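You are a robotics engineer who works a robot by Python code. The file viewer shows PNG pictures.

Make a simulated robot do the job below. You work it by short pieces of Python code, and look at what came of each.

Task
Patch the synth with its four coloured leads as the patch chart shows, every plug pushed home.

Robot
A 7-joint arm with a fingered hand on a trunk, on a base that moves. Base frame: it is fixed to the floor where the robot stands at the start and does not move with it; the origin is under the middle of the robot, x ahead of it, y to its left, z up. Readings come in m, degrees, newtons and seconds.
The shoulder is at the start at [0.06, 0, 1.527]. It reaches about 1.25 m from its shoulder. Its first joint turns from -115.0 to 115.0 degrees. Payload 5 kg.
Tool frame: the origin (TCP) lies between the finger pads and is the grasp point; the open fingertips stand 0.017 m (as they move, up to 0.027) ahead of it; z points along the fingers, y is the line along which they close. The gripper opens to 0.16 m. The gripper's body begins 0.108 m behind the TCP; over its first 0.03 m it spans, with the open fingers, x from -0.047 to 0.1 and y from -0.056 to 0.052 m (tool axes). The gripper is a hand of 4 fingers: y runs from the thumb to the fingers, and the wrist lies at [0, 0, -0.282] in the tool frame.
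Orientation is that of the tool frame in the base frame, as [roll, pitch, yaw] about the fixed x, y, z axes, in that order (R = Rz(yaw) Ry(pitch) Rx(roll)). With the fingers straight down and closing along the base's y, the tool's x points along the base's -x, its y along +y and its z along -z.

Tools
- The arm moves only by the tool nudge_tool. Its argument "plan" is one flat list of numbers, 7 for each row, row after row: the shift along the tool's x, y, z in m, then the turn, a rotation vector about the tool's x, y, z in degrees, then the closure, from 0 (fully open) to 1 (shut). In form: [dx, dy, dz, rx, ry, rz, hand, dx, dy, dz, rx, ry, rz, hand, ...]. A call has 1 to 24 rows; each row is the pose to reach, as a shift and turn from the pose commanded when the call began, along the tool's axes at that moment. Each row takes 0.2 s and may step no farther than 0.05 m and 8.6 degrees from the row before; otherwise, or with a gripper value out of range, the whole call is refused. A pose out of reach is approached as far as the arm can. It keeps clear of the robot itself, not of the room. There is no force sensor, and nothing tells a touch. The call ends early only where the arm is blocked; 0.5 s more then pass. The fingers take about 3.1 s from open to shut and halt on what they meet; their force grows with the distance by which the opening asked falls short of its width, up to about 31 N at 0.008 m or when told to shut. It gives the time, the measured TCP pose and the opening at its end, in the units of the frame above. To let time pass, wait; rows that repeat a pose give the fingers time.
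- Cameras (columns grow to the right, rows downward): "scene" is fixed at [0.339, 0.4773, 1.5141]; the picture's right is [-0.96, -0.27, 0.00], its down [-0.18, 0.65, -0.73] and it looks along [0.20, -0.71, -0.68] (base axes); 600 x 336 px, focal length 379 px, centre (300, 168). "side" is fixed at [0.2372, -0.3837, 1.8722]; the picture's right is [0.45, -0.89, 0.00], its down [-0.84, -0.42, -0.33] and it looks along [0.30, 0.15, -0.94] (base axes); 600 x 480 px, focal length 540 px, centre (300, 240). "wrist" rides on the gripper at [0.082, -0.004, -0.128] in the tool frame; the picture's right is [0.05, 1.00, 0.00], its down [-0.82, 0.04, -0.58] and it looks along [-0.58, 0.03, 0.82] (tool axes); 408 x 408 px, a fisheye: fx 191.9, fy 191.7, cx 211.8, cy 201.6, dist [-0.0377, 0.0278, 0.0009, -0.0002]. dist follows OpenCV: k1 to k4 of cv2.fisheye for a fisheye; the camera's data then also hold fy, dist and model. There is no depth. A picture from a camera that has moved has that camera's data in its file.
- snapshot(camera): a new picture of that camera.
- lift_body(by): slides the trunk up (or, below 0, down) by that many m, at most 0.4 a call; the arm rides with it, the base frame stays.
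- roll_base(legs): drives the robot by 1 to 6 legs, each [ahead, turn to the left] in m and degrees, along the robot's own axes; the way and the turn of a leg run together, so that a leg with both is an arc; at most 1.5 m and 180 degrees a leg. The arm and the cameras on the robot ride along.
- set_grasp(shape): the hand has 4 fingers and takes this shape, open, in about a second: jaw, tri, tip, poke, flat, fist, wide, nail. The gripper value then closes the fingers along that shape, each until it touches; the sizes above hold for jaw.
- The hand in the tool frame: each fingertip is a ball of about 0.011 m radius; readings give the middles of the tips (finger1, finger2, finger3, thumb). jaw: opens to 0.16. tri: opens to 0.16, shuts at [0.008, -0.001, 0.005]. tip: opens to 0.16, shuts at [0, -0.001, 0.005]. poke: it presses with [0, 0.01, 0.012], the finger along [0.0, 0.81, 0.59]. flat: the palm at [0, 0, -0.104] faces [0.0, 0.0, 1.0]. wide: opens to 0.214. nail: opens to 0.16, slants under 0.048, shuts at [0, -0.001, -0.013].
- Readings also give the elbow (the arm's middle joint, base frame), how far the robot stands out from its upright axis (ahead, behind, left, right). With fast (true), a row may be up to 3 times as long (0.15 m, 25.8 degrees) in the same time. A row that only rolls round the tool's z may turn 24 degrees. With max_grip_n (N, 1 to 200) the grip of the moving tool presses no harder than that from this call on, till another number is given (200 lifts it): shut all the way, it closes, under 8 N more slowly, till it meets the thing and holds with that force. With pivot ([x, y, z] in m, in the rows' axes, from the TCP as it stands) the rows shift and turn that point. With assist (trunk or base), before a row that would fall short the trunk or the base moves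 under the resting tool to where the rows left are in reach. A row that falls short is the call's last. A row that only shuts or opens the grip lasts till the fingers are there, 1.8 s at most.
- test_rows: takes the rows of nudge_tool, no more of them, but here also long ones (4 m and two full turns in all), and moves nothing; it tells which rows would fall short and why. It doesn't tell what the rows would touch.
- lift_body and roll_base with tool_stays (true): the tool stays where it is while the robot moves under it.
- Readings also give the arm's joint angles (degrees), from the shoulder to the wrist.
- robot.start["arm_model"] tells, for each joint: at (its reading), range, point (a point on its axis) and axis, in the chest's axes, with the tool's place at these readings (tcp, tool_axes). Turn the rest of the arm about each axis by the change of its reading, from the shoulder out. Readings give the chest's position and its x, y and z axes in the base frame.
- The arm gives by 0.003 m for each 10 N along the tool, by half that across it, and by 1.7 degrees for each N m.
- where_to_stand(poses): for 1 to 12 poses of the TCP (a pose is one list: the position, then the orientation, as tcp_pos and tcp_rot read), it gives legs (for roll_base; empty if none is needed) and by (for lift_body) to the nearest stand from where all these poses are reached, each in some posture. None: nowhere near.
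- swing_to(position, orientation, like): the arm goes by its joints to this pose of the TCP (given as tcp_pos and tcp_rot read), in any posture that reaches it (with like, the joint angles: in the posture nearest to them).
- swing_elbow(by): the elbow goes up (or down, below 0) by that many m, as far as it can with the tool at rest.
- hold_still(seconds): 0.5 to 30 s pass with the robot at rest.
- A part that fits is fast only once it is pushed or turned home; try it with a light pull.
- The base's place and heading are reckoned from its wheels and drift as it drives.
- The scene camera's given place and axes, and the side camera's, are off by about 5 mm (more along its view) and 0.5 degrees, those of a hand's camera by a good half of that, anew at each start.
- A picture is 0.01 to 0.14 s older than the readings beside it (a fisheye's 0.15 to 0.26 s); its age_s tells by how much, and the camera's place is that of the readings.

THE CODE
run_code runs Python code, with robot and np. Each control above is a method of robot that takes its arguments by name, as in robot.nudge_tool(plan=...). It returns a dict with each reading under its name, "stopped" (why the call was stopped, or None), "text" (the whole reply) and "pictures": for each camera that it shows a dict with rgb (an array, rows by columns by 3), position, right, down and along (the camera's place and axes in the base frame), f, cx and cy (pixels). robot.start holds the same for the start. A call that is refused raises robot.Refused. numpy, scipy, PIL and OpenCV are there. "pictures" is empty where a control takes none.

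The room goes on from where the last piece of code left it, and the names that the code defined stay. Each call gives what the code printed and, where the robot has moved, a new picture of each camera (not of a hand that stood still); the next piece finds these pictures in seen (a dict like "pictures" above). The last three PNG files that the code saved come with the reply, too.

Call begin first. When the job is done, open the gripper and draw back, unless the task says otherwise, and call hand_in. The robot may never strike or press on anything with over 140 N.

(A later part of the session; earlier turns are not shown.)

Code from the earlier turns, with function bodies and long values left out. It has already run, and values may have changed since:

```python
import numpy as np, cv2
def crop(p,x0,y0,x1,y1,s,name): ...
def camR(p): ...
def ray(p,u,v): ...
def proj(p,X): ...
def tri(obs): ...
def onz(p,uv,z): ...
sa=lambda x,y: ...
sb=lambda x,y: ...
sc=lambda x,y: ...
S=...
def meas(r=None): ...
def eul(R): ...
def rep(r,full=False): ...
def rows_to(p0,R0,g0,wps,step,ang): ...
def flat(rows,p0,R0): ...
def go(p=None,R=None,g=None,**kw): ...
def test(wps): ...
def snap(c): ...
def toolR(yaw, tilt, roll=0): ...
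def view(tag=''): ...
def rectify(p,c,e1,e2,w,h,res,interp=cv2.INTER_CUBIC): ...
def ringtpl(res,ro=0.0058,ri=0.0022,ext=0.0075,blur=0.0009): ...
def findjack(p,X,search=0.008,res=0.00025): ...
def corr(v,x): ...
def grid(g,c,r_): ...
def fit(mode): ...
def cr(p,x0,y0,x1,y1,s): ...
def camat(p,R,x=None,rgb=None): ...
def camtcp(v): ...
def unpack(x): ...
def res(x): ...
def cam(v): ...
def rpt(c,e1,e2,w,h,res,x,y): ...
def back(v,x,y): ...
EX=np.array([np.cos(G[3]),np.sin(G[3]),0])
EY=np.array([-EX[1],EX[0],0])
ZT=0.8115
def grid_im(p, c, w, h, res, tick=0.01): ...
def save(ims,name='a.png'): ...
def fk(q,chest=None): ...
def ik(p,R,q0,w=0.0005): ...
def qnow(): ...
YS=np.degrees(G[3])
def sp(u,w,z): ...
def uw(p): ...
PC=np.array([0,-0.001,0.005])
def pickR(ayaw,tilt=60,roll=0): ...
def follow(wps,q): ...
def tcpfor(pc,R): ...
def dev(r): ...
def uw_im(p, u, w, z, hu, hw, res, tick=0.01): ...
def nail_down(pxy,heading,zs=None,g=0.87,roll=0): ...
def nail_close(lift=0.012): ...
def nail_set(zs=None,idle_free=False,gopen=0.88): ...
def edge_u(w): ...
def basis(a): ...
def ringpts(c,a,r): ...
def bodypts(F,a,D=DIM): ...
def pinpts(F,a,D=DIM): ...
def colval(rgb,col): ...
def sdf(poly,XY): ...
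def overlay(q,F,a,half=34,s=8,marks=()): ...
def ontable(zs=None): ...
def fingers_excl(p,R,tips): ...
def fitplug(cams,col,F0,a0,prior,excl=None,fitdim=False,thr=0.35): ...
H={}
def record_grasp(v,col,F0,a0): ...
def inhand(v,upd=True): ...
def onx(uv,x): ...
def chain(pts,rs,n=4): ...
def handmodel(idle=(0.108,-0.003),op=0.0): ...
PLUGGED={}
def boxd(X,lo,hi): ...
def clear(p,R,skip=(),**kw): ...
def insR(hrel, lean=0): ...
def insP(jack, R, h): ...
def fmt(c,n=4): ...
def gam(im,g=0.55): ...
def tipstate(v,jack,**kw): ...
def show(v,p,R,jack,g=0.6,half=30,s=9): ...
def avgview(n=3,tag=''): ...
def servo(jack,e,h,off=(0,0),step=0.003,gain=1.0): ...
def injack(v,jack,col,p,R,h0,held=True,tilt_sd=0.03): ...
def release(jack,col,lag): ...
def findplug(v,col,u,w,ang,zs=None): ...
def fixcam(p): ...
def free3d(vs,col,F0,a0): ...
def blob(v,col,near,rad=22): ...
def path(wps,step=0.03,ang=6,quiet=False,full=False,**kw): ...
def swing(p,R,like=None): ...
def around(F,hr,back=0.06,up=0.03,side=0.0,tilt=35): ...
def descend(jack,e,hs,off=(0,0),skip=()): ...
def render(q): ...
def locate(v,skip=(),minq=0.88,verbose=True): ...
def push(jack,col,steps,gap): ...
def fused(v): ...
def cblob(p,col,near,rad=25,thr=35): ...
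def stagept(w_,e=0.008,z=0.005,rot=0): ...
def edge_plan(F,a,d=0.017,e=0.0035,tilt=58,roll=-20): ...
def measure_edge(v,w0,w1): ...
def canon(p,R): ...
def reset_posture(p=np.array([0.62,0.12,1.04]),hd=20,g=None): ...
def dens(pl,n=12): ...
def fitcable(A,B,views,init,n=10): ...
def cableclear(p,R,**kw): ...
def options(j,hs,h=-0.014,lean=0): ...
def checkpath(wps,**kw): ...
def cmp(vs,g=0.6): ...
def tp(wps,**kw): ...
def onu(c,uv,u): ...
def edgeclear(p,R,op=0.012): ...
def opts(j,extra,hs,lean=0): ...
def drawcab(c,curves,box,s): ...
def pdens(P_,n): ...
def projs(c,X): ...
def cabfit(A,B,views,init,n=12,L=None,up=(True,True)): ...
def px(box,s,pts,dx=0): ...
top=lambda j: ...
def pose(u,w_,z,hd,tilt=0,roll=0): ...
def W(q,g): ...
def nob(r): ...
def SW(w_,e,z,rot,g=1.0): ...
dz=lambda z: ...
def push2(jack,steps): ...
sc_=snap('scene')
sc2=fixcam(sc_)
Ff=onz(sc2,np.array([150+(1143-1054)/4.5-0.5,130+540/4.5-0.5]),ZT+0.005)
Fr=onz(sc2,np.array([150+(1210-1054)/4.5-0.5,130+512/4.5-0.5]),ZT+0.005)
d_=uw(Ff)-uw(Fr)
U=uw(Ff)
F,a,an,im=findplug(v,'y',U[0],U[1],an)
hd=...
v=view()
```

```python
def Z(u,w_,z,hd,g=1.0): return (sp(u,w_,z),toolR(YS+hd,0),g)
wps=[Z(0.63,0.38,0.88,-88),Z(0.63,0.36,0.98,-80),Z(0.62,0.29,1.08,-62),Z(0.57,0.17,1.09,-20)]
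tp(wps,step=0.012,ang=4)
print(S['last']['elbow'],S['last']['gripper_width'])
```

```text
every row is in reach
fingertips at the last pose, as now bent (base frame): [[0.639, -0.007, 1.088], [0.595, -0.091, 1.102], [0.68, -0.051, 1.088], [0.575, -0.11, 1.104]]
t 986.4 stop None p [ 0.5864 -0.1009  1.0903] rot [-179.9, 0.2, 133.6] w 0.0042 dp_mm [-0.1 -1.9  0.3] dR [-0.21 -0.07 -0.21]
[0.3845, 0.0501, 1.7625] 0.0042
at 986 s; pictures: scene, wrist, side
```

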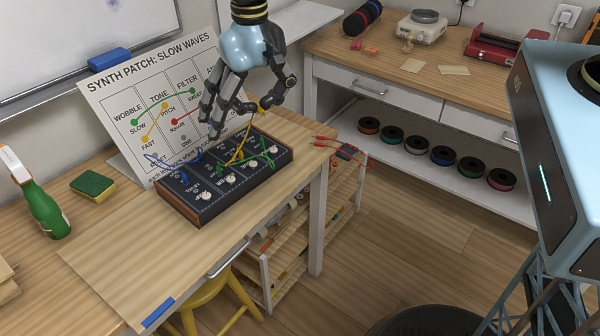

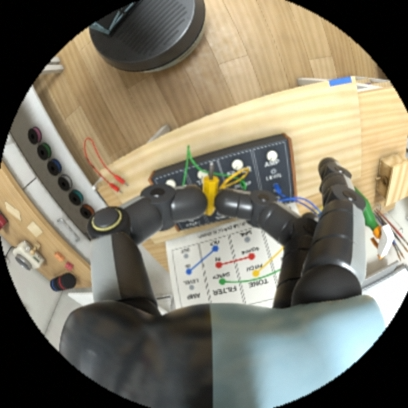

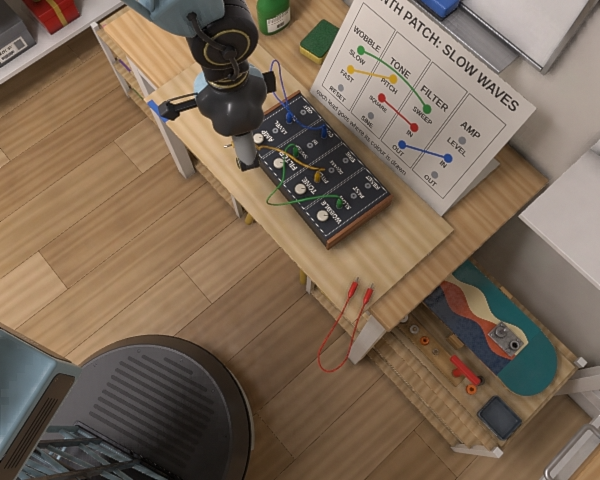

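```python
v=view(); sc_=snap('scene'); sd_=snap('side')
X=tri([(fixcam(sd_),np.array([327,372.])),(cam(v),np.array([88,138.]))]); print('red apex',uw(X[0]),X[1])
wps=[Z(0.56,0.02,1.08,25),Z(0.56,-0.06,1.0,45),Z(0.50,-0.02,0.93,35)]
tp(wps,step=0.012,ang=4)
print(S['last']['elbow'],S['last']['gripper_width'])
```

```text
red apex [ 0.4928 -0.1871  0.74  ] [0.9616346850426593, 0.6264272425002972]
every row is in reach
fingertips at the last pose, as now bent (base frame): [[0.395, -0.144, 0.928], [0.438, -0.228, 0.942], [0.454, -0.135, 0.928], [0.442, -0.254, 0.944]]
t 994.5 stop None p [ 0.4394 -0.2364  0.9287] rot [-179.8, -0.2, -170.9] w 0.0042 dp_mm [-0.4  2.2 -1.3] dR [-0.23  0.17  0.29]
[0.4085, -0.2123, 1.6748] 0.0042
at 994 s; pictures: scene, wrist, side
```

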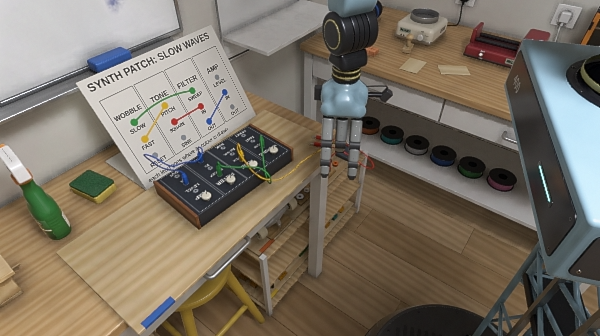

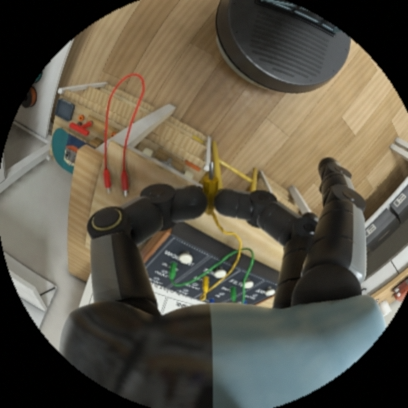

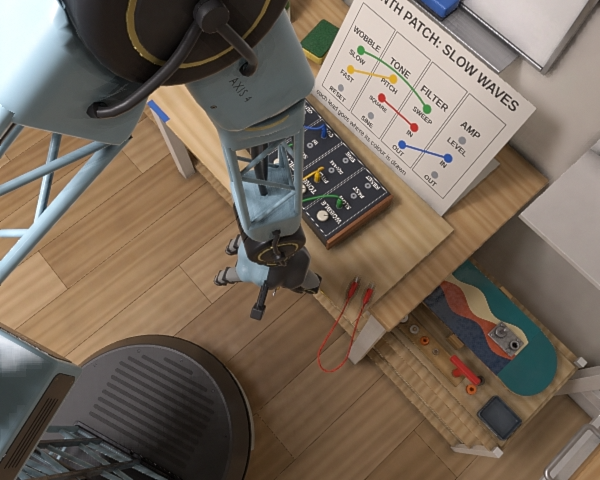

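```python
wps=[Z(0.44,-0.03,0.89,32),Z(0.44,-0.01,0.84,28)]
tp(wps,step=0.008,ang=4)
v=view(); sc_=snap('scene'); sd_=snap('side')
save([cr(v,130,180,300,320,4.5),cr(sc_,210,120,380,240,4.5)])
print(S['last']['elbow'],S['last']['gripper_width'])
```

```text
every row is in reach
fingertips at the last pose, as now bent (base frame): [[0.357, -0.104, 0.838], [0.39, -0.192, 0.852], [0.417, -0.102, 0.838], [0.391, -0.219, 0.854]]
t 998.2 stop None p [ 0.3907 -0.2048  0.8393] rot [179.9, -0.1, -178.0] w 0.0042 dp_mm [ 0.3 -1.6 -0.7] dR [0.1  0.1  0.19]
[0.4348, -0.2708, 1.575] 0.0042
at 999 s; pictures: scene, wrist, side, a.png
```

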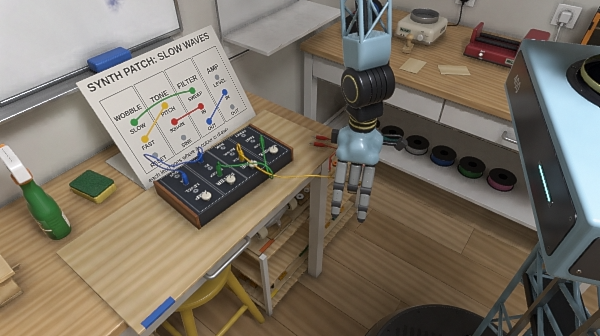

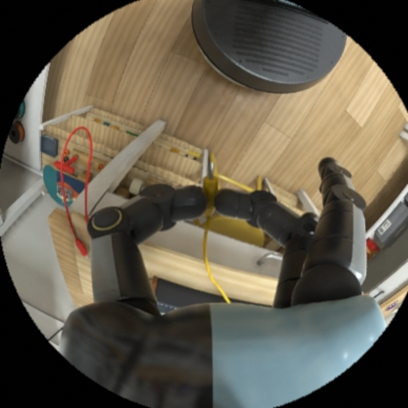

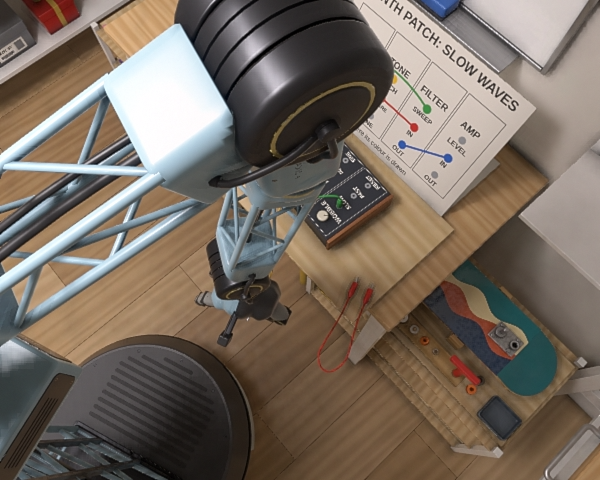

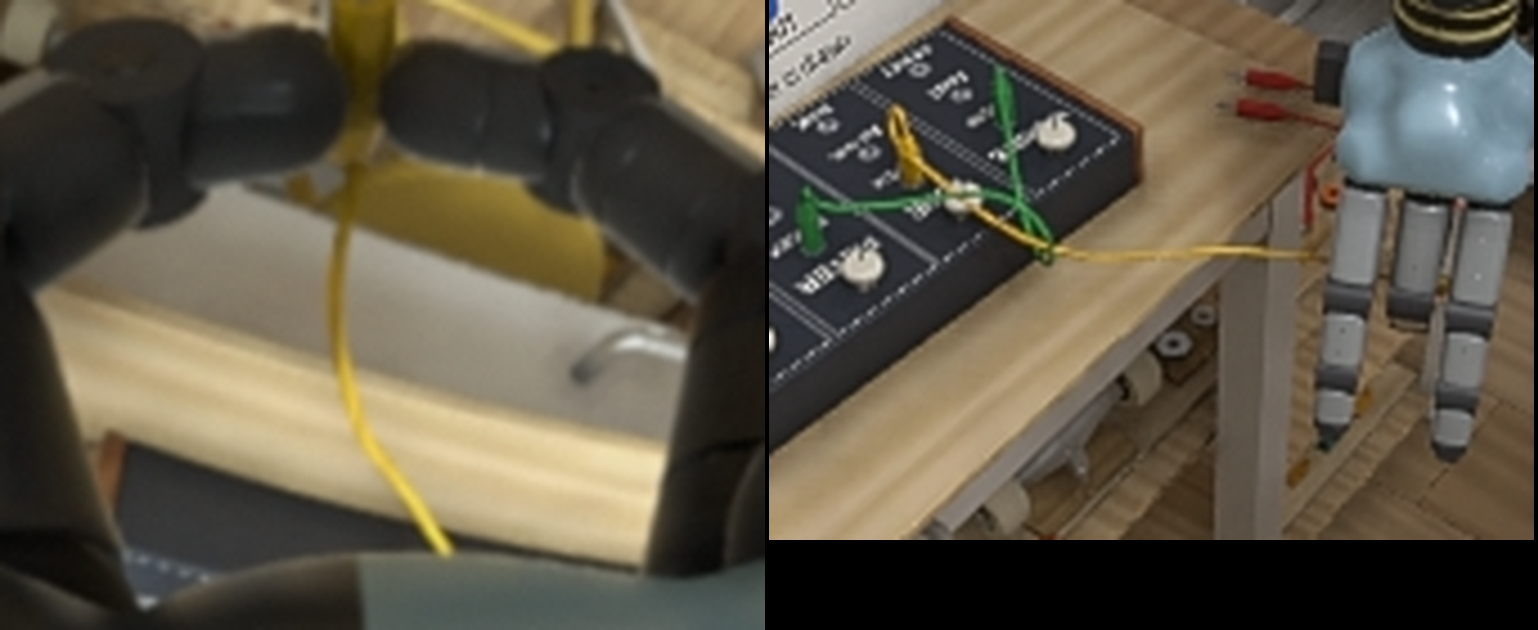

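```python
wps=[Z(0.455,0.01,0.79,22),Z(0.485,0.03,0.75,18)]
for a_,b_,c_ in wps: print(edgeclear(a_,b_,0.02))
tp(wps,step=0.008,ang=4)
va=view()
go(g=0.8)
robot.hold_still(seconds=1)
tp([Z(0.44,0.03,0.78,18,0.8)],step=0.02)
robot.hold_still(seconds=4)
v=avgview(2); sc_=snap('scene'); sd_=snap('side')
print(S['last']['elbow'],S['last']['gripper_width'])
```

```text
thumb-slab 82 f3-slab 100 palm-slab 112 f2-slab 114
thumb-slab 51 f3-slab 57 palm-slab 62 thumb-table 81
every row is in reach
fingertips at the last pose, as now bent (base frame): [[0.433, -0.084, 0.748], [0.45, -0.176, 0.762], [0.492, -0.093, 0.748], [0.446, -0.203, 0.764]]
t 1002.0 stop None p [ 0.4478 -0.1859  0.7488] rot [-180.0, -0.1, 171.6] w 0.0042 dp_mm [-0.6  1.2 -1.2] dR [ 0.01  0.1  -0.21]
t 1004.0 stop None p [ 0.4479 -0.186   0.7489] rot [-180.0, -0.1, 171.7] w 0.0312 dp_mm [-0.5  1.1 -1.1] dR [ 0.01  0.1  -0.11]
every row is in reach
fingertips at the last pose, as now bent (base frame): [[0.396, -0.039, 0.795], [0.412, -0.142, 0.792], [0.456, -0.048, 0.795], [0.404, -0.196, 0.794]]
t 1006.1 stop None p [ 0.4112 -0.1667  0.7805] rot [-180.0, 0.0, 171.7] w 0.0313 dp_mm [3.1 0.6 0.5] dR [-0.    0.   -0.11]
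[0.4657, -0.2647, 1.5109] 0.0313
at 1011 s; pictures: scene, wrist, side
```

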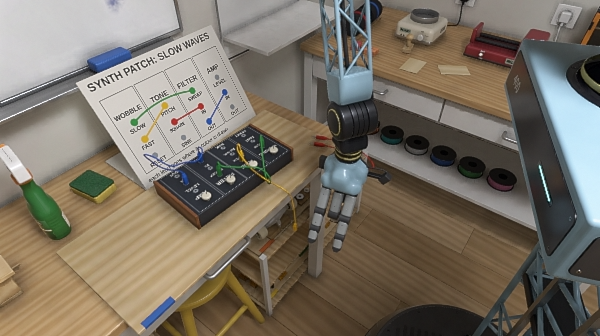

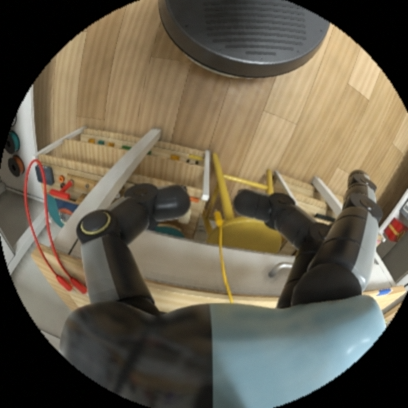

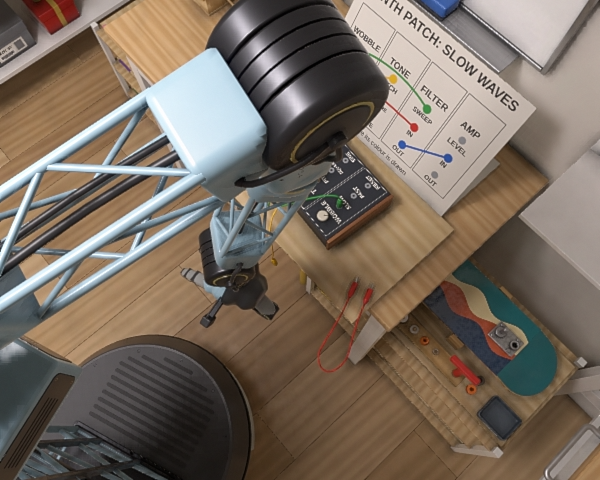

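```python
X=tri([(fixcam(sc_),np.array([296,226.5])),(fixcam(sd_),np.array([275,262.])),(cam(v),np.array([218,218.]))]); print(uw(X[0]),X[1],edge_u(uw(X[0])[1]))
FH=X[0]-dz(0.016)
save([cr(sc_,275,200,325,250,7),cr(sd_,250,235,300,285,7),cr(v,195,195,245,245,7)])
for hr in (-15,15,40):
    p_,R_=around(FH,hr,back=0.065,up=0.03); print(hr,uw(p_),edgeclear(p_,R_), canon(p_,R_))
```

```text
[0.5539 0.0844 0.6681] [1.763064321872894, 2.1750253835954036, 1.2426184928075823] 0.5628319124615598
-15 [0.4911 0.1012 0.6991] f3-table 31 f3-slab 47 f2-table 77 f1-table 77 [  2.0071  89.0007  -1.1443 121.3394  23.3282 -60.7641 -67.5954]
15 [0.4911 0.0676 0.6991] thumb-table 83 f3-slab 89 f3-table 89 thumb-slab 92 [ 24.7636  90.2743  -1.0087 123.1386  -9.2589 -68.0016 -97.1071]
40 [0.5041 0.0426 0.6991] thumb-slab 60 thumb-table 60 palm-slab 64 f2-table 93 [  79.0835   96.5716   26.2672  118.4802  -16.0938  -33.2867 -172.    ]
at 1011 s; pictures: a.png
```

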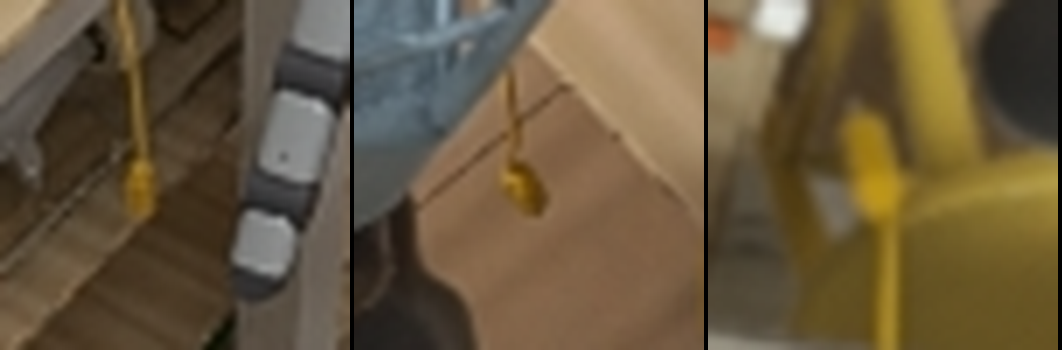

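```python
robot.set_grasp(shape='tip'); S['g']=0
go(g=0.8); robot.hold_still(seconds=0.5)
vs=[]
for hr in (25,0,-22):
    p_,R_=around(FH,hr,back=0.07,up=0.03); print(edgeclear(p_,R_))
    tp([(p_,R_,0.8)],step=0.02)
    vs.append(avgview(3)); print(S['last']['elbow'],S['last']['joint angles'])
save([cr(x,160,130,270,270,4) for x in vs])
```

```text
t 1015.0 stop None p [ 0.4112 -0.1668  0.7805] rot [-180.0, -0.1, 171.7] w 0.0327 dp_mm [3.1 0.5 0.5] dR [ 0.01  0.1  -0.11]
thumb-table 80 thumb-slab 84 palm-slab 91 f2-table 100
every row is in reach
fingertips at the last pose, as now bent (base frame): [[0.434, -0.042, 0.694], [0.468, -0.14, 0.694], [0.483, -0.043, 0.728], [0.466, -0.196, 0.695]]
t 1017.2 stop None p [ 0.4634 -0.1677  0.7013] rot [-179.7, 35.0, 179.0] w 0.0327 dp_mm [-0.9 -0.4  2.2] dR [-0.25  0.    0.02]
[0.3416, -0.4085, 1.3221] [56.7, 92.2, 14.3, 122.6, -18.2, -55.7, -135.5]
f3-table 66 f3-slab 74 f2-table 92 thumb-table 97
every row is in reach
fingertips at the last pose, as now bent (base frame): [[0.497, -0.011, 0.694], [0.487, -0.115, 0.694], [0.541, -0.033, 0.728], [0.461, -0.165, 0.695]]
t 1019.3 stop None p [ 0.4699 -0.1382  0.6984] rot [179.9, 34.9, 153.6] w 0.0327 dp_mm [-1.6 -0.3 -0.7] dR [ 0.12  0.05 -0.15]
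[0.3436, -0.3907, 1.2586] [56.0, 99.9, 23.9, 123.7, 1.9, -73.0, -131.1]
f3-table 20 f3-slab 40 f1-table 64 f2-table 75
every row is in reach
fingertips at the last pose, as now bent (base frame): [[0.559, -0.009, 0.694], [0.51, -0.101, 0.694], [0.591, -0.045, 0.728], [0.468, -0.138, 0.695]]
t 1021.6 stop None p [ 0.4859 -0.1189  0.6985] rot [-179.9, 35.0, 131.9] w 0.0327 dp_mm [-1.7 -2.3 -0.6] dR [-0.05  0.06  0.03]
[0.3858, -0.3482, 1.23] [49.6, 103.6, 32.0, 120.2, 20.1, -83.6, -118.6]
at 1022 s; pictures: scene, wrist, side, a.png
```

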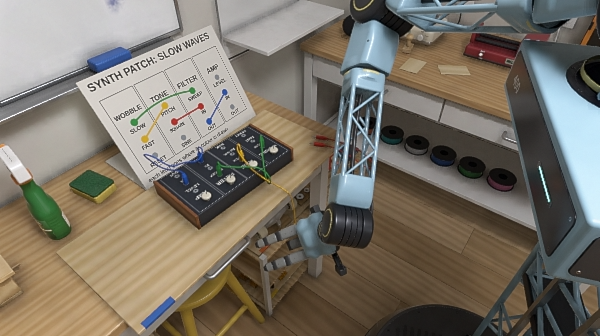

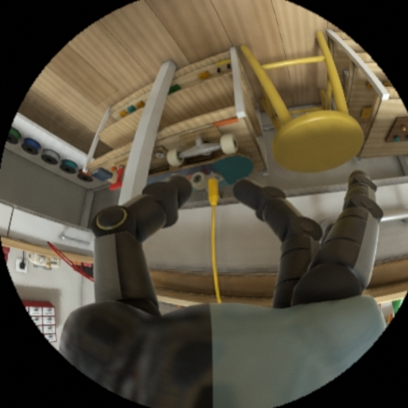

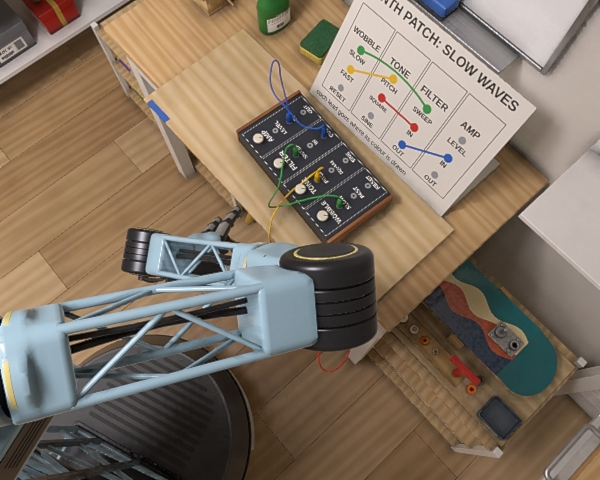

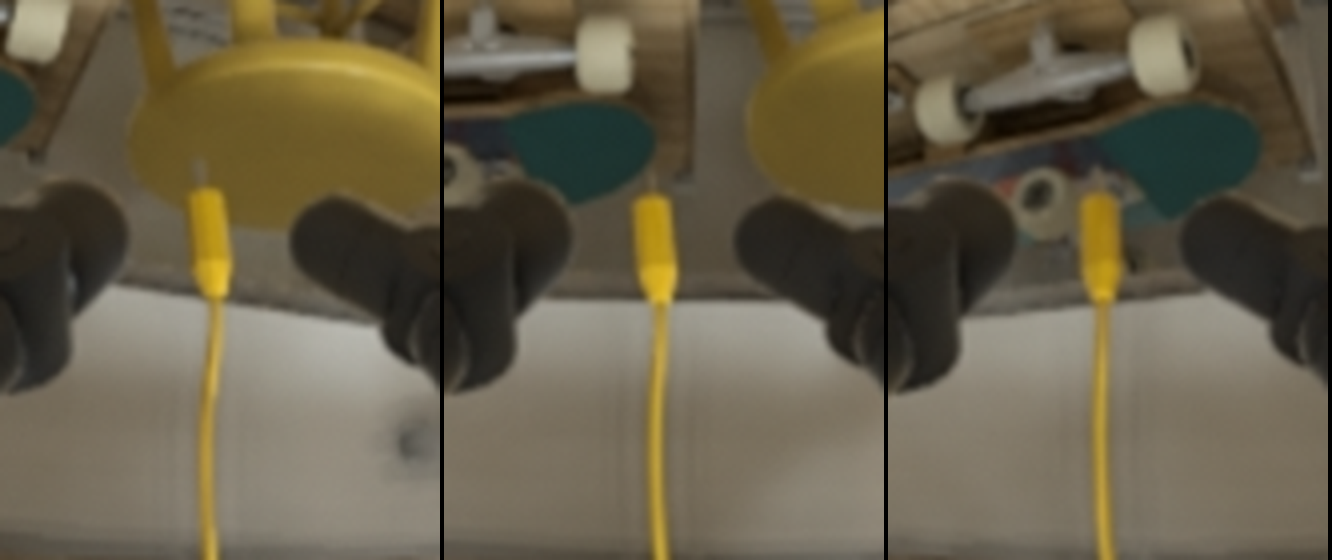

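```python
r=free3d(vs[1:],'y',FH,np.array([0,0,-1.0])); Fb,Ab=r[0],r[1]
r=free3d(vs,'y',Fb,Ab); FH,AH=r[0],r[1]
save([overlay(cam(x),FH,AH,half=26,s=9) for x in vs])
```

```text
face [0.5542 0.0855 0.6549] dir uwz [ 0.0688 -0.1109 -0.9914] bias 0.41
face [0.5537 0.0854 0.6544] dir uwz [ 0.0429 -0.1082 -0.9932] bias 0.45
at 1022 s; pictures: a.png
```

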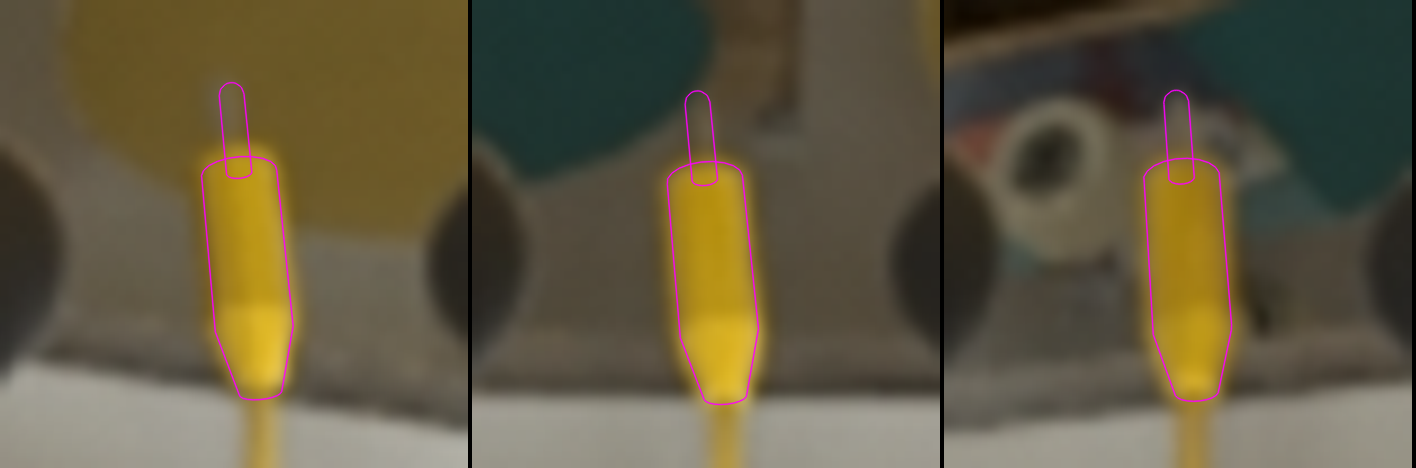

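```python
from scipy.ndimage import map_coordinates
def cscore(rgb,col):
    x=rgb.astype(float); r_,g_,b_=x[...,0],x[...,1],x[...,2]
    return {'y':(r_+g_)/2-b_,'r':r_-(g_+b_)/2,'b':b_-(r_+g_)/2,'g':g_-(r_+b_)/2}[col]
def centreline(c,col,F,a,ds=np.arange(0.003,0.030,0.0015)):
    sc=cscore(c['rgb'],col); pts=[]
    q0=np.array(proj(c,F)); q1=np.array(proj(c,F-a*0.03)); t=(q1-q0)/np.linalg.norm(q1-q0); n=np.array([t[1],-t[0]])
    xs=np.arange(-11,11.01,0.1)
    for d in ds:
        q=np.array(proj(c,F-a*d)); P_=q+xs[:,None]*n
        y=map_coordinates(sc,[P_[:,1],P_[:,0]],order=1)
        m=len(xs)//2; k=m-25+np.argmax(y[m-25:m+26]); pk=np.median(y[max(k-10,0):k+11])
        e_=[]
        for sg in (-1,1):
            bg=np.median(y[:25] if sg<0 else y[-25:]); th=(pk+bg)/2; i=k
            while 0<i<len(xs)-1 and y[i]>th: i+=sg
            e_.append(xs[i])
        pts.append(q+n*(e_[0]+e_[1])/2)
    return np.array(pts)
def rays(c,pts):
    out=[]
    for q in pts:
        r=ray(c,q[0],q[1]); d=r[1] if isinstance(r,tuple) else r; out.append(d/np.linalg.norm(d))
    return np.array(out)
def axis3d(vs,col,F,a):
    Ns=[];Os=[]
    for x in vs:
        c=cam(x); D=rays(c,centreline(c,col,F,a)); n=np.linalg.svd(D)[2][2]; Ns.append(n); Os.append(n@np.array(c['position']))
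        print('  res px %.2f'%(np.std(D@n)*192))
    Ns=np.array(Ns); a2=np.linalg.svd(Ns)[2][2]; a2*=np.sign(a2@a)
    A_=np.vstack([Ns,a2]); F2=np.linalg.lstsq(A_,np.r_[Os,a2@F],rcond=None)[0]
    print('face',uw(F2),'dir',np.round([a2@EX,a2@EY,a2[2]],3),'plane res deg',np.round(np.degrees(Ns@a2),2),'mm',np.round((Ns@F2-Os)*1000,2))
    return F2,a2
FH,AH=axis3d(vs,'y',FH,AH)
save([overlay(cam(x),FH,AH,half=26,s=9) for x in vs])
```

```text
res px 0.06
  res px 0.04
  res px 0.04
face [0.5541 0.0856 0.6544] dir [ 0.071 -0.101 -0.992] plane res deg [0.2  0.39 0.22] mm [0.07 0.14 0.08]
at 1022 s; pictures: a.png
```

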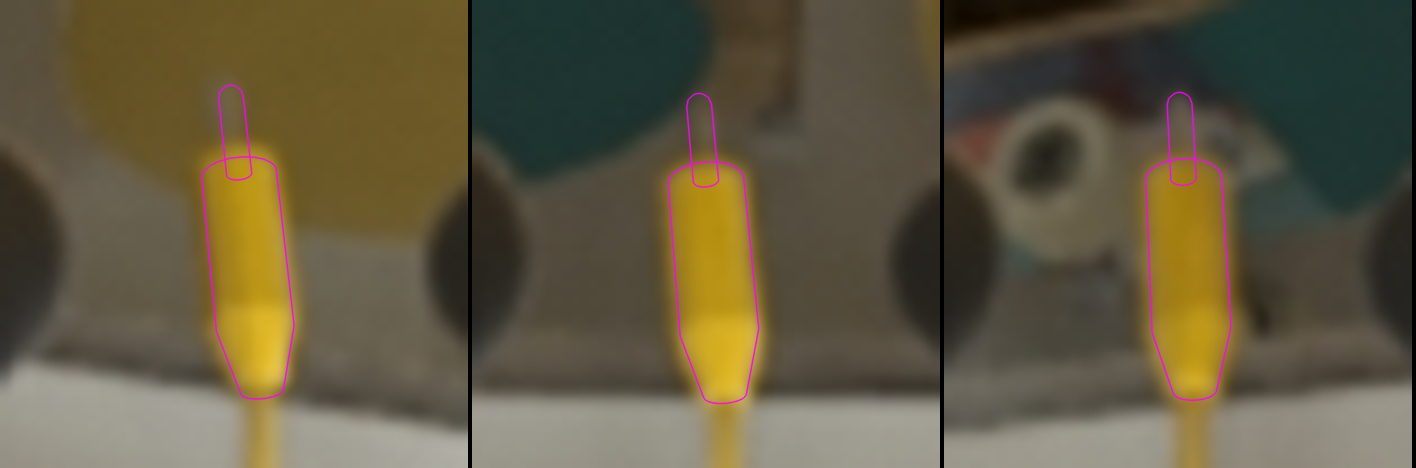

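```python
Rp=toolR(YS+12,35)
print('a in tool',np.round(Rp.T@AH,3))
hv=Rp[:,2].copy(); hv[2]=0; hv/=np.linalg.norm(hv)
pc=FH-AH*0.017; pt=tcpfor(pc,Rp)
print(edgeclear(pt,Rp,0.008))
tp([(pt-hv*0.06+dz(0.005),Rp,0.83),(pt-hv*0.025,Rp,0.83)],step=0.015)
robot.hold_still(seconds=0.5)
v=avgview(3)
FH,AH=axis3d(vs+[v],'y',FH,AH)
pc=FH-AH*0.017; pt=tcpfor(pc,Rp)
path([(pt,Rp,0.83)],step=0.006)
v=avgview(3)
p_,R_=fused(v)[:2]
print(np.round(R_.T@(pc-p_)*1000,1),PC)
save([overlay(cam(v),FH,AH,half=40,s=8)])
```

```text
a in tool [ 0.529 -0.113  0.841]
f3-table 23 thumb-table 25 f2-table 31 palm-slab 39
every row is in reach
fingertips at the last pose, as now bent (base frame): [[0.506, -0.029, 0.67], [0.518, -0.133, 0.67], [0.554, -0.041, 0.705], [0.503, -0.187, 0.672]]
t 1025.0 stop None p [ 0.5077 -0.1589  0.6744] rot [-179.9, 34.9, 165.8] w 0.0259 dp_mm [-0.2 -1.  -1. ] dR [-0.05  0.12 -0.07]
  res px 0.05
  res px 0.04
  res px 0.04
  res px 0.09
face [0.5542 0.0856 0.6544] dir [ 0.072 -0.1   -0.992] plane res deg [ 0.1   0.55  0.23 -0.26] mm [0.12 0.13 0.1  0.07]
t 1028.1 stop None p [ 0.5323 -0.1638  0.6751] rot [-179.8, 34.9, 165.8] w 0.0259 dp_mm [ 0.1  0.3 -0.3] dR [-0.13  0.14 -0.12]
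[ 0.  -1.3  4.7] [ 0.    -0.001  0.005]
at 1029 s; pictures: scene, wrist, side, a.png
```

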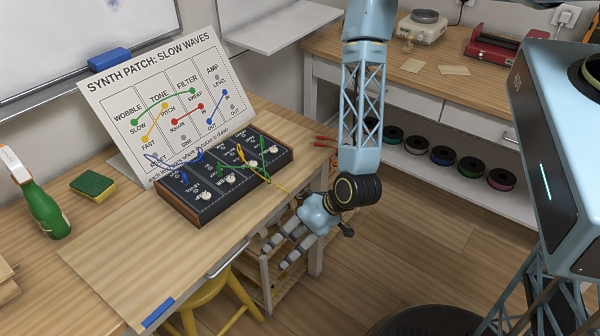

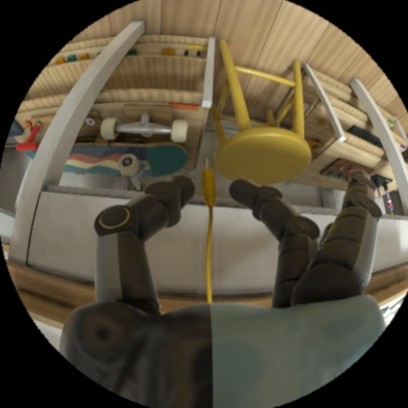

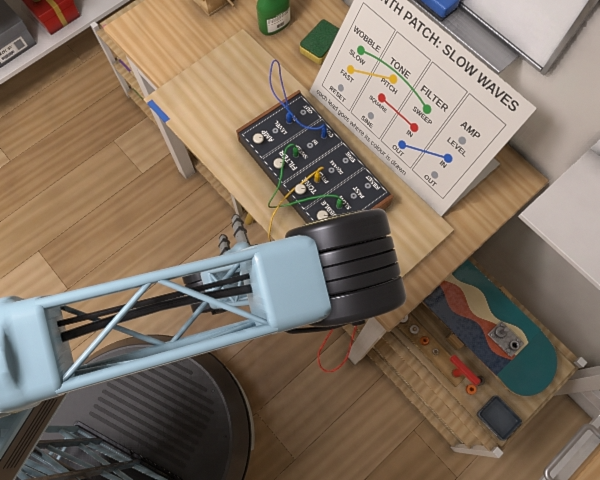

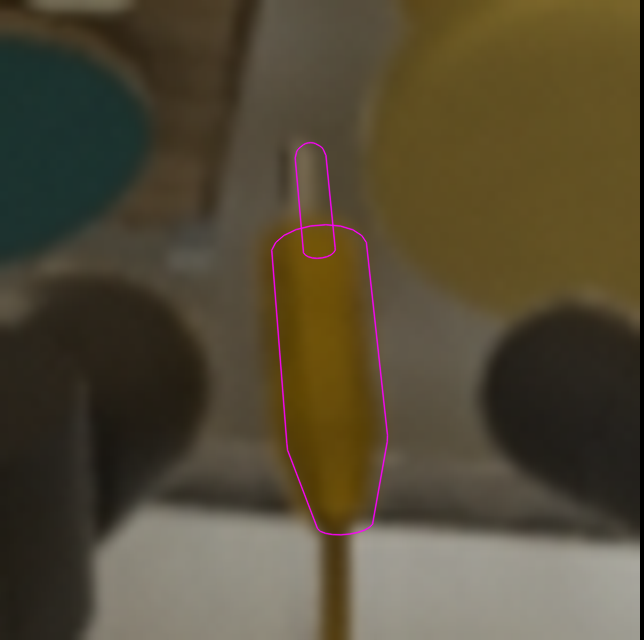

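```python
go(g=0.87,max_grip_n=5); go(g=0.90); go(g=1.0)
robot.hold_still(seconds=1.0)
v=avgview(3)
p_,R_=fused(v)[:2]
print(S['last']['gripper_width'])
H.update(F=R_.T@(FH-p_),a=R_.T@AH,col='y'); H['F0']=H['F'].copy(); H['a0']=H['a'].copy()
print(H)
inhand(v)
print(H)
save([overlay(cam(v),p_+R_@H['F'],R_@H['a'],half=40,s=8)])
```

```text
t 1029.6 stop None p [ 0.5322 -0.1635  0.6748] rot [-179.9, 34.9, 165.8] w 0.0196 dp_mm [ 0.   0.6 -0.6] dR [-0.05  0.12 -0.07]
t 1030.5 stop None p [ 0.5322 -0.1635  0.6748] rot [-179.9, 34.9, 165.8] w 0.0165 dp_mm [ 0.   0.6 -0.6] dR [-0.05  0.12 -0.07]
t 1031.7 stop None p [ 0.5322 -0.1635  0.6748] rot [-179.9, 34.9, 165.8] w 0.0082 dp_mm [ 0.   0.6 -0.6] dR [-0.05  0.12 -0.07]
0.0082
{'F': array([ 0.0089, -0.0032,  0.019 ]), 'a': array([ 0.5271, -0.1116,  0.8424]), 'col': 'y', 'F0': array([ 0.0089, -0.0032,  0.019 ]), 'a0': array([ 0.5271, -0.1116,  0.8424])}
inhand dF mm [0.79 2.28 1.26] a [ 0.5287 -0.0781  0.8452] bias 0.34
{'F': array([ 0.0097, -0.001 ,  0.0203]), 'a': array([ 0.5287, -0.0781,  0.8452]), 'col': 'y', 'F0': array([ 0.0089, -0.0032,  0.019 ]), 'a0': array([ 0.5271, -0.1116,  0.8424])}
at 1033 s; pictures: scene, wrist, side, a.png
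```

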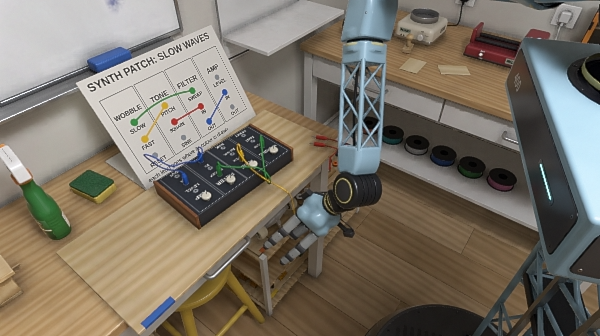

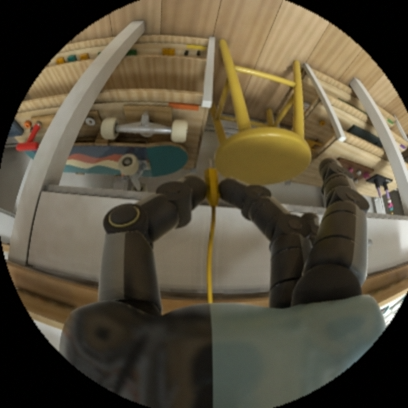

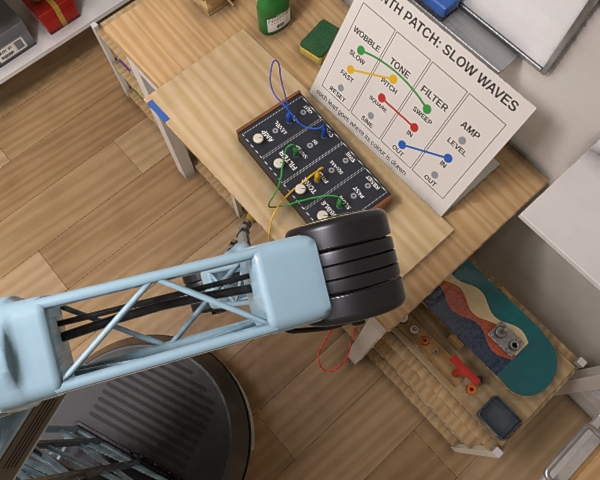

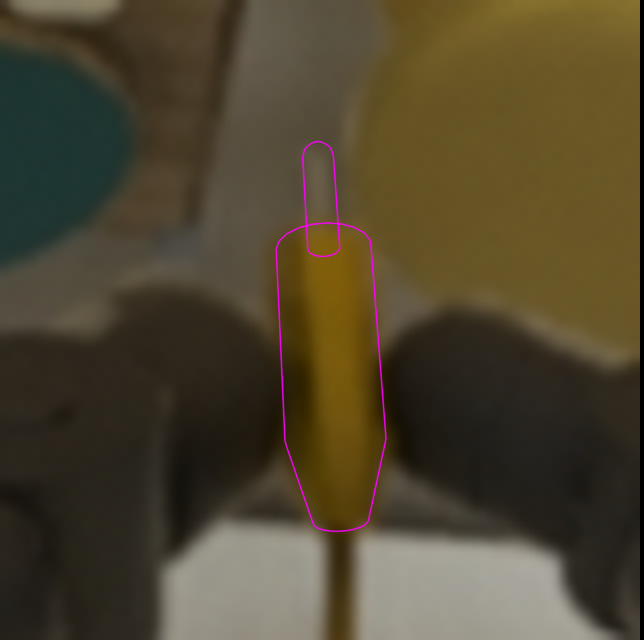

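```python
H['F0']=H['F'].copy(); H['a0']=H['a'].copy()
Rq=S['R'].copy(); p0=S['p'].copy()
wps=[(p0-EX*0.03+dz(0.03),Rq,1.0),(sp(0.51,0.06,0.80),Rq,1.0),(sp(0.515,0.03,0.88),Rq,1.0),(sp(0.56,0.0,0.97),insR(0),1.0)]
for a_,b_,c_ in wps: print(edgeclear(a_,b_,0.0),'|',fmt(cableclear(a_,b_)))
tp(wps,step=0.012)
v=avgview(2); inhand(v,upd=False)
print(S['last']['elbow'],S['last']['joint angles'])
```

```text
f3-table 52 f3-slab 55 thumb-table 56 f2-table 60 | palm~green 141 f3~green 147 f2~green 177 thumb~green 178
f3-slab 35 thumb-slab 38 f2-slab 42 f3-table 67 | f3~green 107 palm~green 120 f2~green 133 thumb~green 148
thumb-slab 68 f2-slab 70 f3-slab 87 f1-slab 96 | f3~green 68 f2~green 100 thumb~green 123 f1~green 125
thumb-slab 141 f2-slab 144 f1-slab 145 thumb-table 157 | f3~green 41 f1~green 51 f2~green 94 thumb~green 133
every row is in reach
fingertips at the last pose, as now bent (base frame): [[0.525, -0.146, 0.96], [0.512, -0.236, 0.966], [0.57, -0.17, 0.992], [0.497, -0.263, 0.965]]
t 1040.1 stop None p [ 0.5024 -0.2468  0.97  ] rot [174.9, 32.1, 151.2] w 0.0083 dp_mm [-0.1  0.4  0. ] dR [-0.22 -0.08  0.09]
inhand dF mm [ 0.16 -1.16  0.27] a [ 0.5246 -0.1438  0.8391] bias 0.55
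[0.2967, -0.3618, 1.6357] [59.0, 55.1, 25.4, 141.6, 7.3, -43.6, -118.5]
at 1041 s; pictures: scene, wrist, side
```

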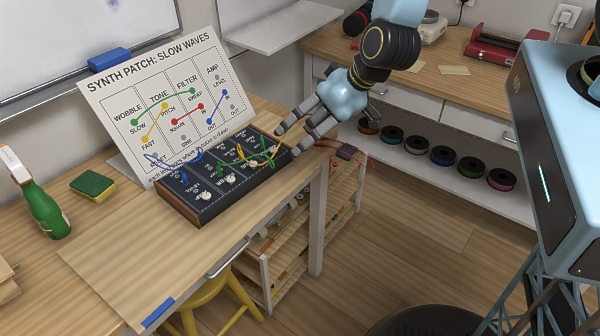

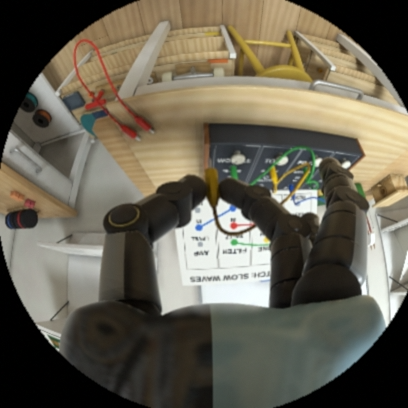

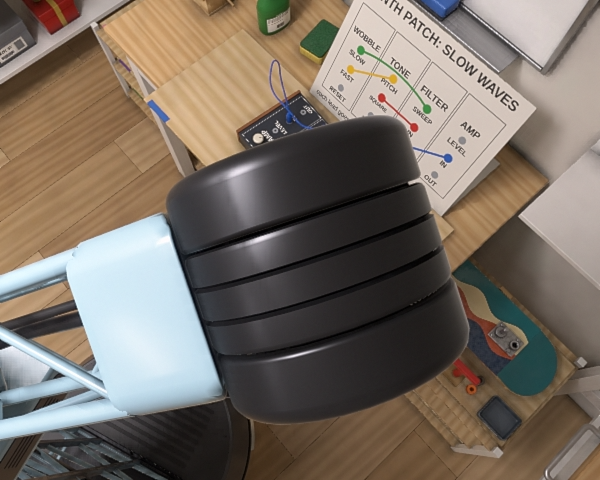

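```python
sc_=snap('scene')
save([cr(v,190,120,350,250,5),cr(sc_,210,115,320,200,7)])
inhand(v)
for h in (-35,-30,-25,-20,-15,10,15):
    R_=insR(h); p_=insP('FAST',R_,-0.014); print(h,fmt(clear(p_,R_,skip=('FAST',))),'|',fmt(cableclear(p_,R_)))
print(PLUGGED)
```

```text
inhand dF mm [ 0.16 -1.16  0.27] a [ 0.5246 -0.1438  0.8391] bias 0.55
-35 thumb-SLOW 1 thumb-synth 3 f2-synth 8 f1-FOUT 9 | cam~green -16 thumb~green 5 f1~blue 13 f2~green 36
-30 thumb-synth 3 thumb-SLOW 4 f1-FOUT 7 f2-synth 8 | cam~green -7 thumb~green 8 f1~blue 10 f2~green 35
-25 thumb-synth 3 thumb-SLOW 7 f2-synth 8 f1-FOUT 11 | cam~green 2 thumb~green 11 f1~blue 12 f2~green 34
-20 thumb-synth 3 f2-synth 8 thumb-SLOW 10 f1-synth 13 | cam~green 13 thumb~green 14 f1~blue 17 f2~green 33
-15 thumb-synth 3 f2-synth 8 f1-PITCH 11 thumb-SLOW 13 | thumb~green 17 cam~green 21 f1~blue 22 f1~green 26
10 thumb-synth 3 f1-PITCH 4 f2-synth 8 f1-synth 13 | f1~green 13 f2~green 20 thumb~green 29 f3~blue 30
15 thumb-synth 3 f2-synth 8 f1-PITCH 9 f1-knob1 11 | f1~green 9 f2~green 16 thumb~green 31 f3~green 34
{'SWEEP': 'g', 'SLOW': 'g', 'FOUT': 'b', 'AIN': 'b', 'PITCH': 'y'}
at 1041 s; pictures: a.png
```

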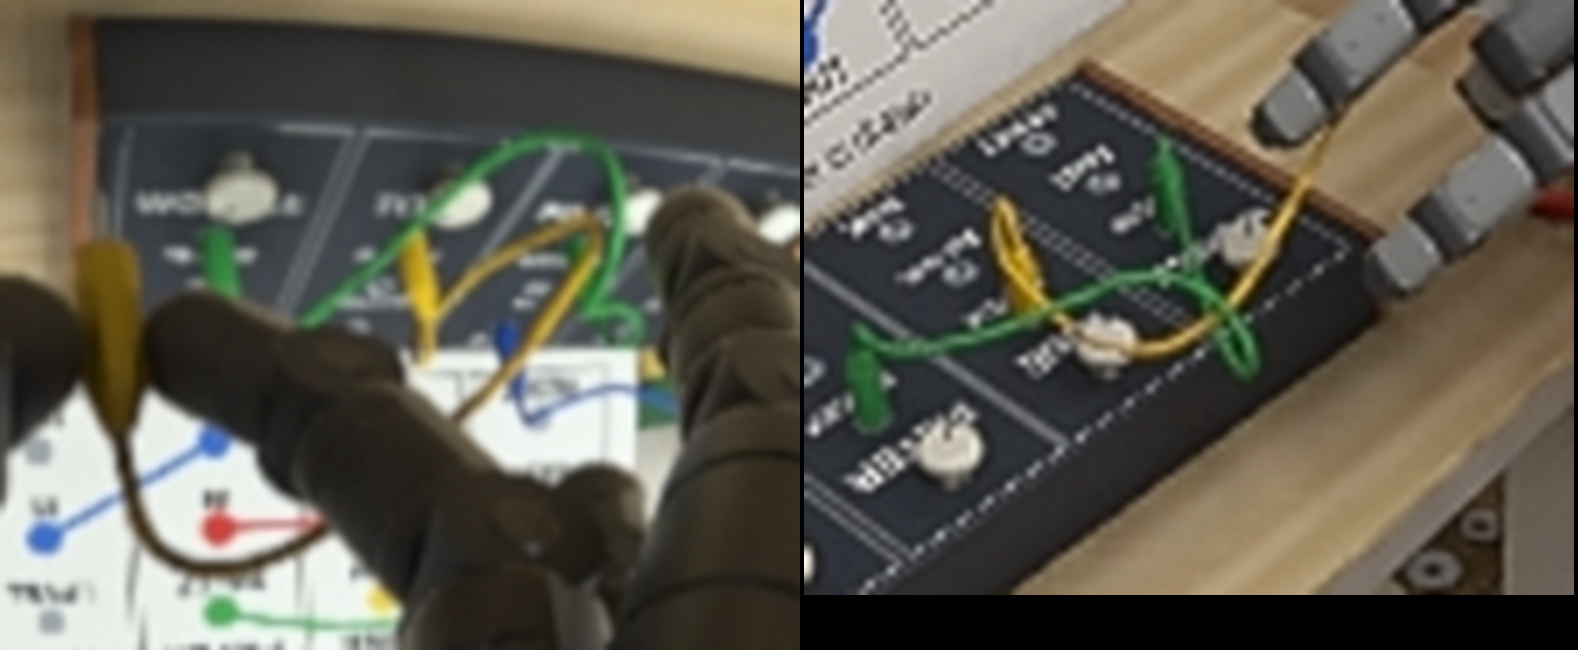

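```python
Ri=insR(-20)
wps=[(sp(0.66,-0.01,0.98),insR(-10),1.0),(sp(0.73,0.02,0.96),Ri,1.0),(insP('FAST',Ri,0.04),Ri,1.0),(insP('FAST',Ri,0.012),Ri,1.0)]
print(checkpath([(a_,b_) for a_,b_,c_ in wps]))
tp(wps,step=0.012)
v=avgview(3); inhand(v)
p,R,e=tipstate(v,'FAST')
save([show(v,p,R,'FAST',half=36,s=8)])
print(H,S['last']['elbow'])
```

```text
clear: f1~blue 15 cam~green 16 thumb-SLOW 17 f1~green 20 thumb-synth 29 f2-SLOW 29
0.014522115119214604
every row is in reach
fingertips at the last pose, as now bent (base frame): [[0.742, -0.192, 0.901], [0.698, -0.272, 0.901], [0.774, -0.232, 0.932], [0.675, -0.293, 0.898]]
t 1045.5 stop None p [ 0.6851 -0.2787  0.9025] rot [169.9, 31.7, 128.8] w 0.0083 dp_mm [-0.4  1.4 -1.8] dR [ 0.16 -0.29  0.33]
inhand dF mm [ 0.15 -0.65  0.26] a [ 0.5265 -0.1167  0.8421] bias 0.1
loc 22 feat; shift [ 1.4  1.  -0. ] [ 0.06 -0.1  -0.01] med px 0.07
tip-jack fwd,left,up mm [-0.6   3.08 11.41] lean fwd,left deg [-0.2  1.8]
{'F': array([ 0.0098, -0.0016,  0.0205]), 'a': array([ 0.5265, -0.1167,  0.8421]), 'col': 'y', 'F0': array([ 0.0097, -0.001 ,  0.0203]), 'a0': array([ 0.5287, -0.0781,  0.8452])} [0.4133, -0.3039, 1.5667]
at 1046 s; pictures: scene, wrist, side, a.png
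```

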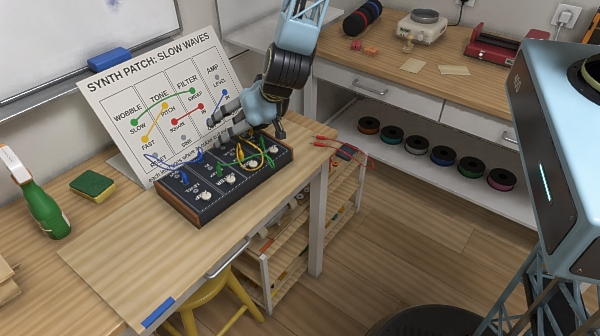

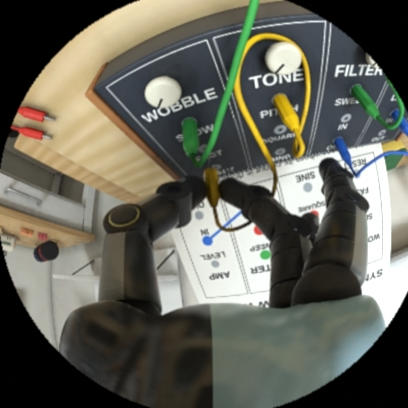

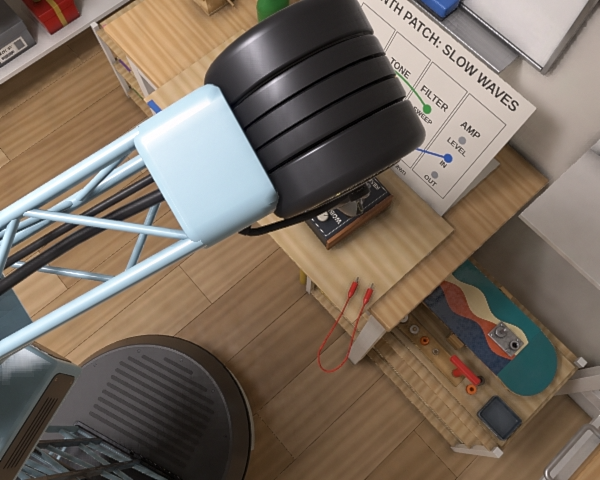

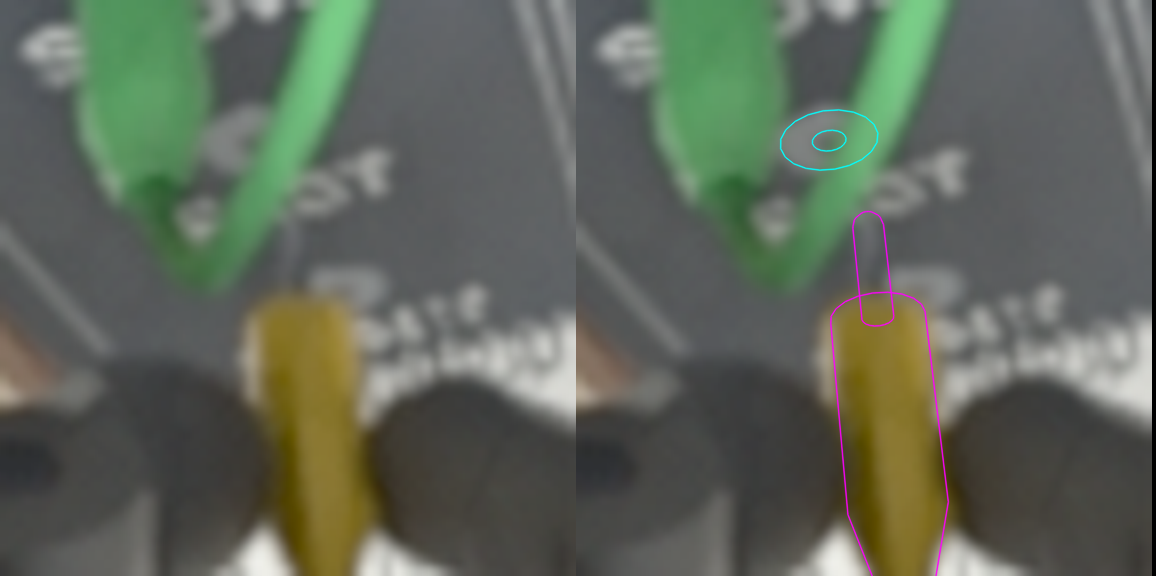

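```python
H['a']=np.array([0.526,-0.125,0.8412]); H['F']=np.array([0.0098,-0.0017,0.0205])
def reorient(Rn):
    tip=H['F']+H['a']*0.014
    go(p=S['p']+S['R']@tip-Rn@tip,R=Rn)
reorient(insR(-20))
v=avgview(3); p,R,e=tipstate(v,'FAST')
ims=[]
for h in (0.006,0.003,0.001):
    servo('FAST',e,h)
    v=avgview(3); inhand(v,upd=False); p,R,e=tipstate(v,'FAST'); ims.append(show(v,p,R,'FAST',half=26,s=6))
save(ims)
```

```text
t 1046.7 stop None p [ 0.6851 -0.2785  0.9026] rot [171.6, 31.7, 129.4] w 0.0083 dp_mm [-0.9  1.1 -1.7] dR [0.   0.06 0.03]
loc 23 feat; shift [0.9 1.2 0.2] [-0.04 -0.06 -0.05] med px 0.06
tip-jack fwd,left,up mm [-0.67  2.45 11.18] lean fwd,left deg [ 0. -0.]
inhand dF mm [ 1.91 -3.02  3.05] a [ 0.5203 -0.1941  0.8316] bias 1.28
loc 23 feat; shift [0.6 0.9 0. ] [-0.01 -0.07 -0.06] med px 0.06
tip-jack fwd,left,up mm [ 0.68 -0.33  5.83] lean fwd,left deg [ 0. -0.]
inhand dF mm [ 1.1  -2.45  1.76] a [ 0.5204 -0.1927  0.8319] bias 1.43
loc 22 feat; shift [ 0.9  0.5 -0.2] [ 0.02 -0.   -0.09] med px 0.06
tip-jack fwd,left,up mm [ 0.86 -0.32  3.58] lean fwd,left deg [-0. -0.]
inhand dF mm [ 1.14 -0.87  1.83] a [ 0.5269 -0.112   0.8425] bias 0.49
loc 21 feat; shift [ 1.3  0.6 -0.1] [-0.01 -0.02 -0.1 ] med px 0.06
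tip-jack fwd,left,up mm [-0.31 -0.13  1.05] lean fwd,left deg [ 0. -0.]
at 1051 s; pictures: scene, wrist, side, a.png
```

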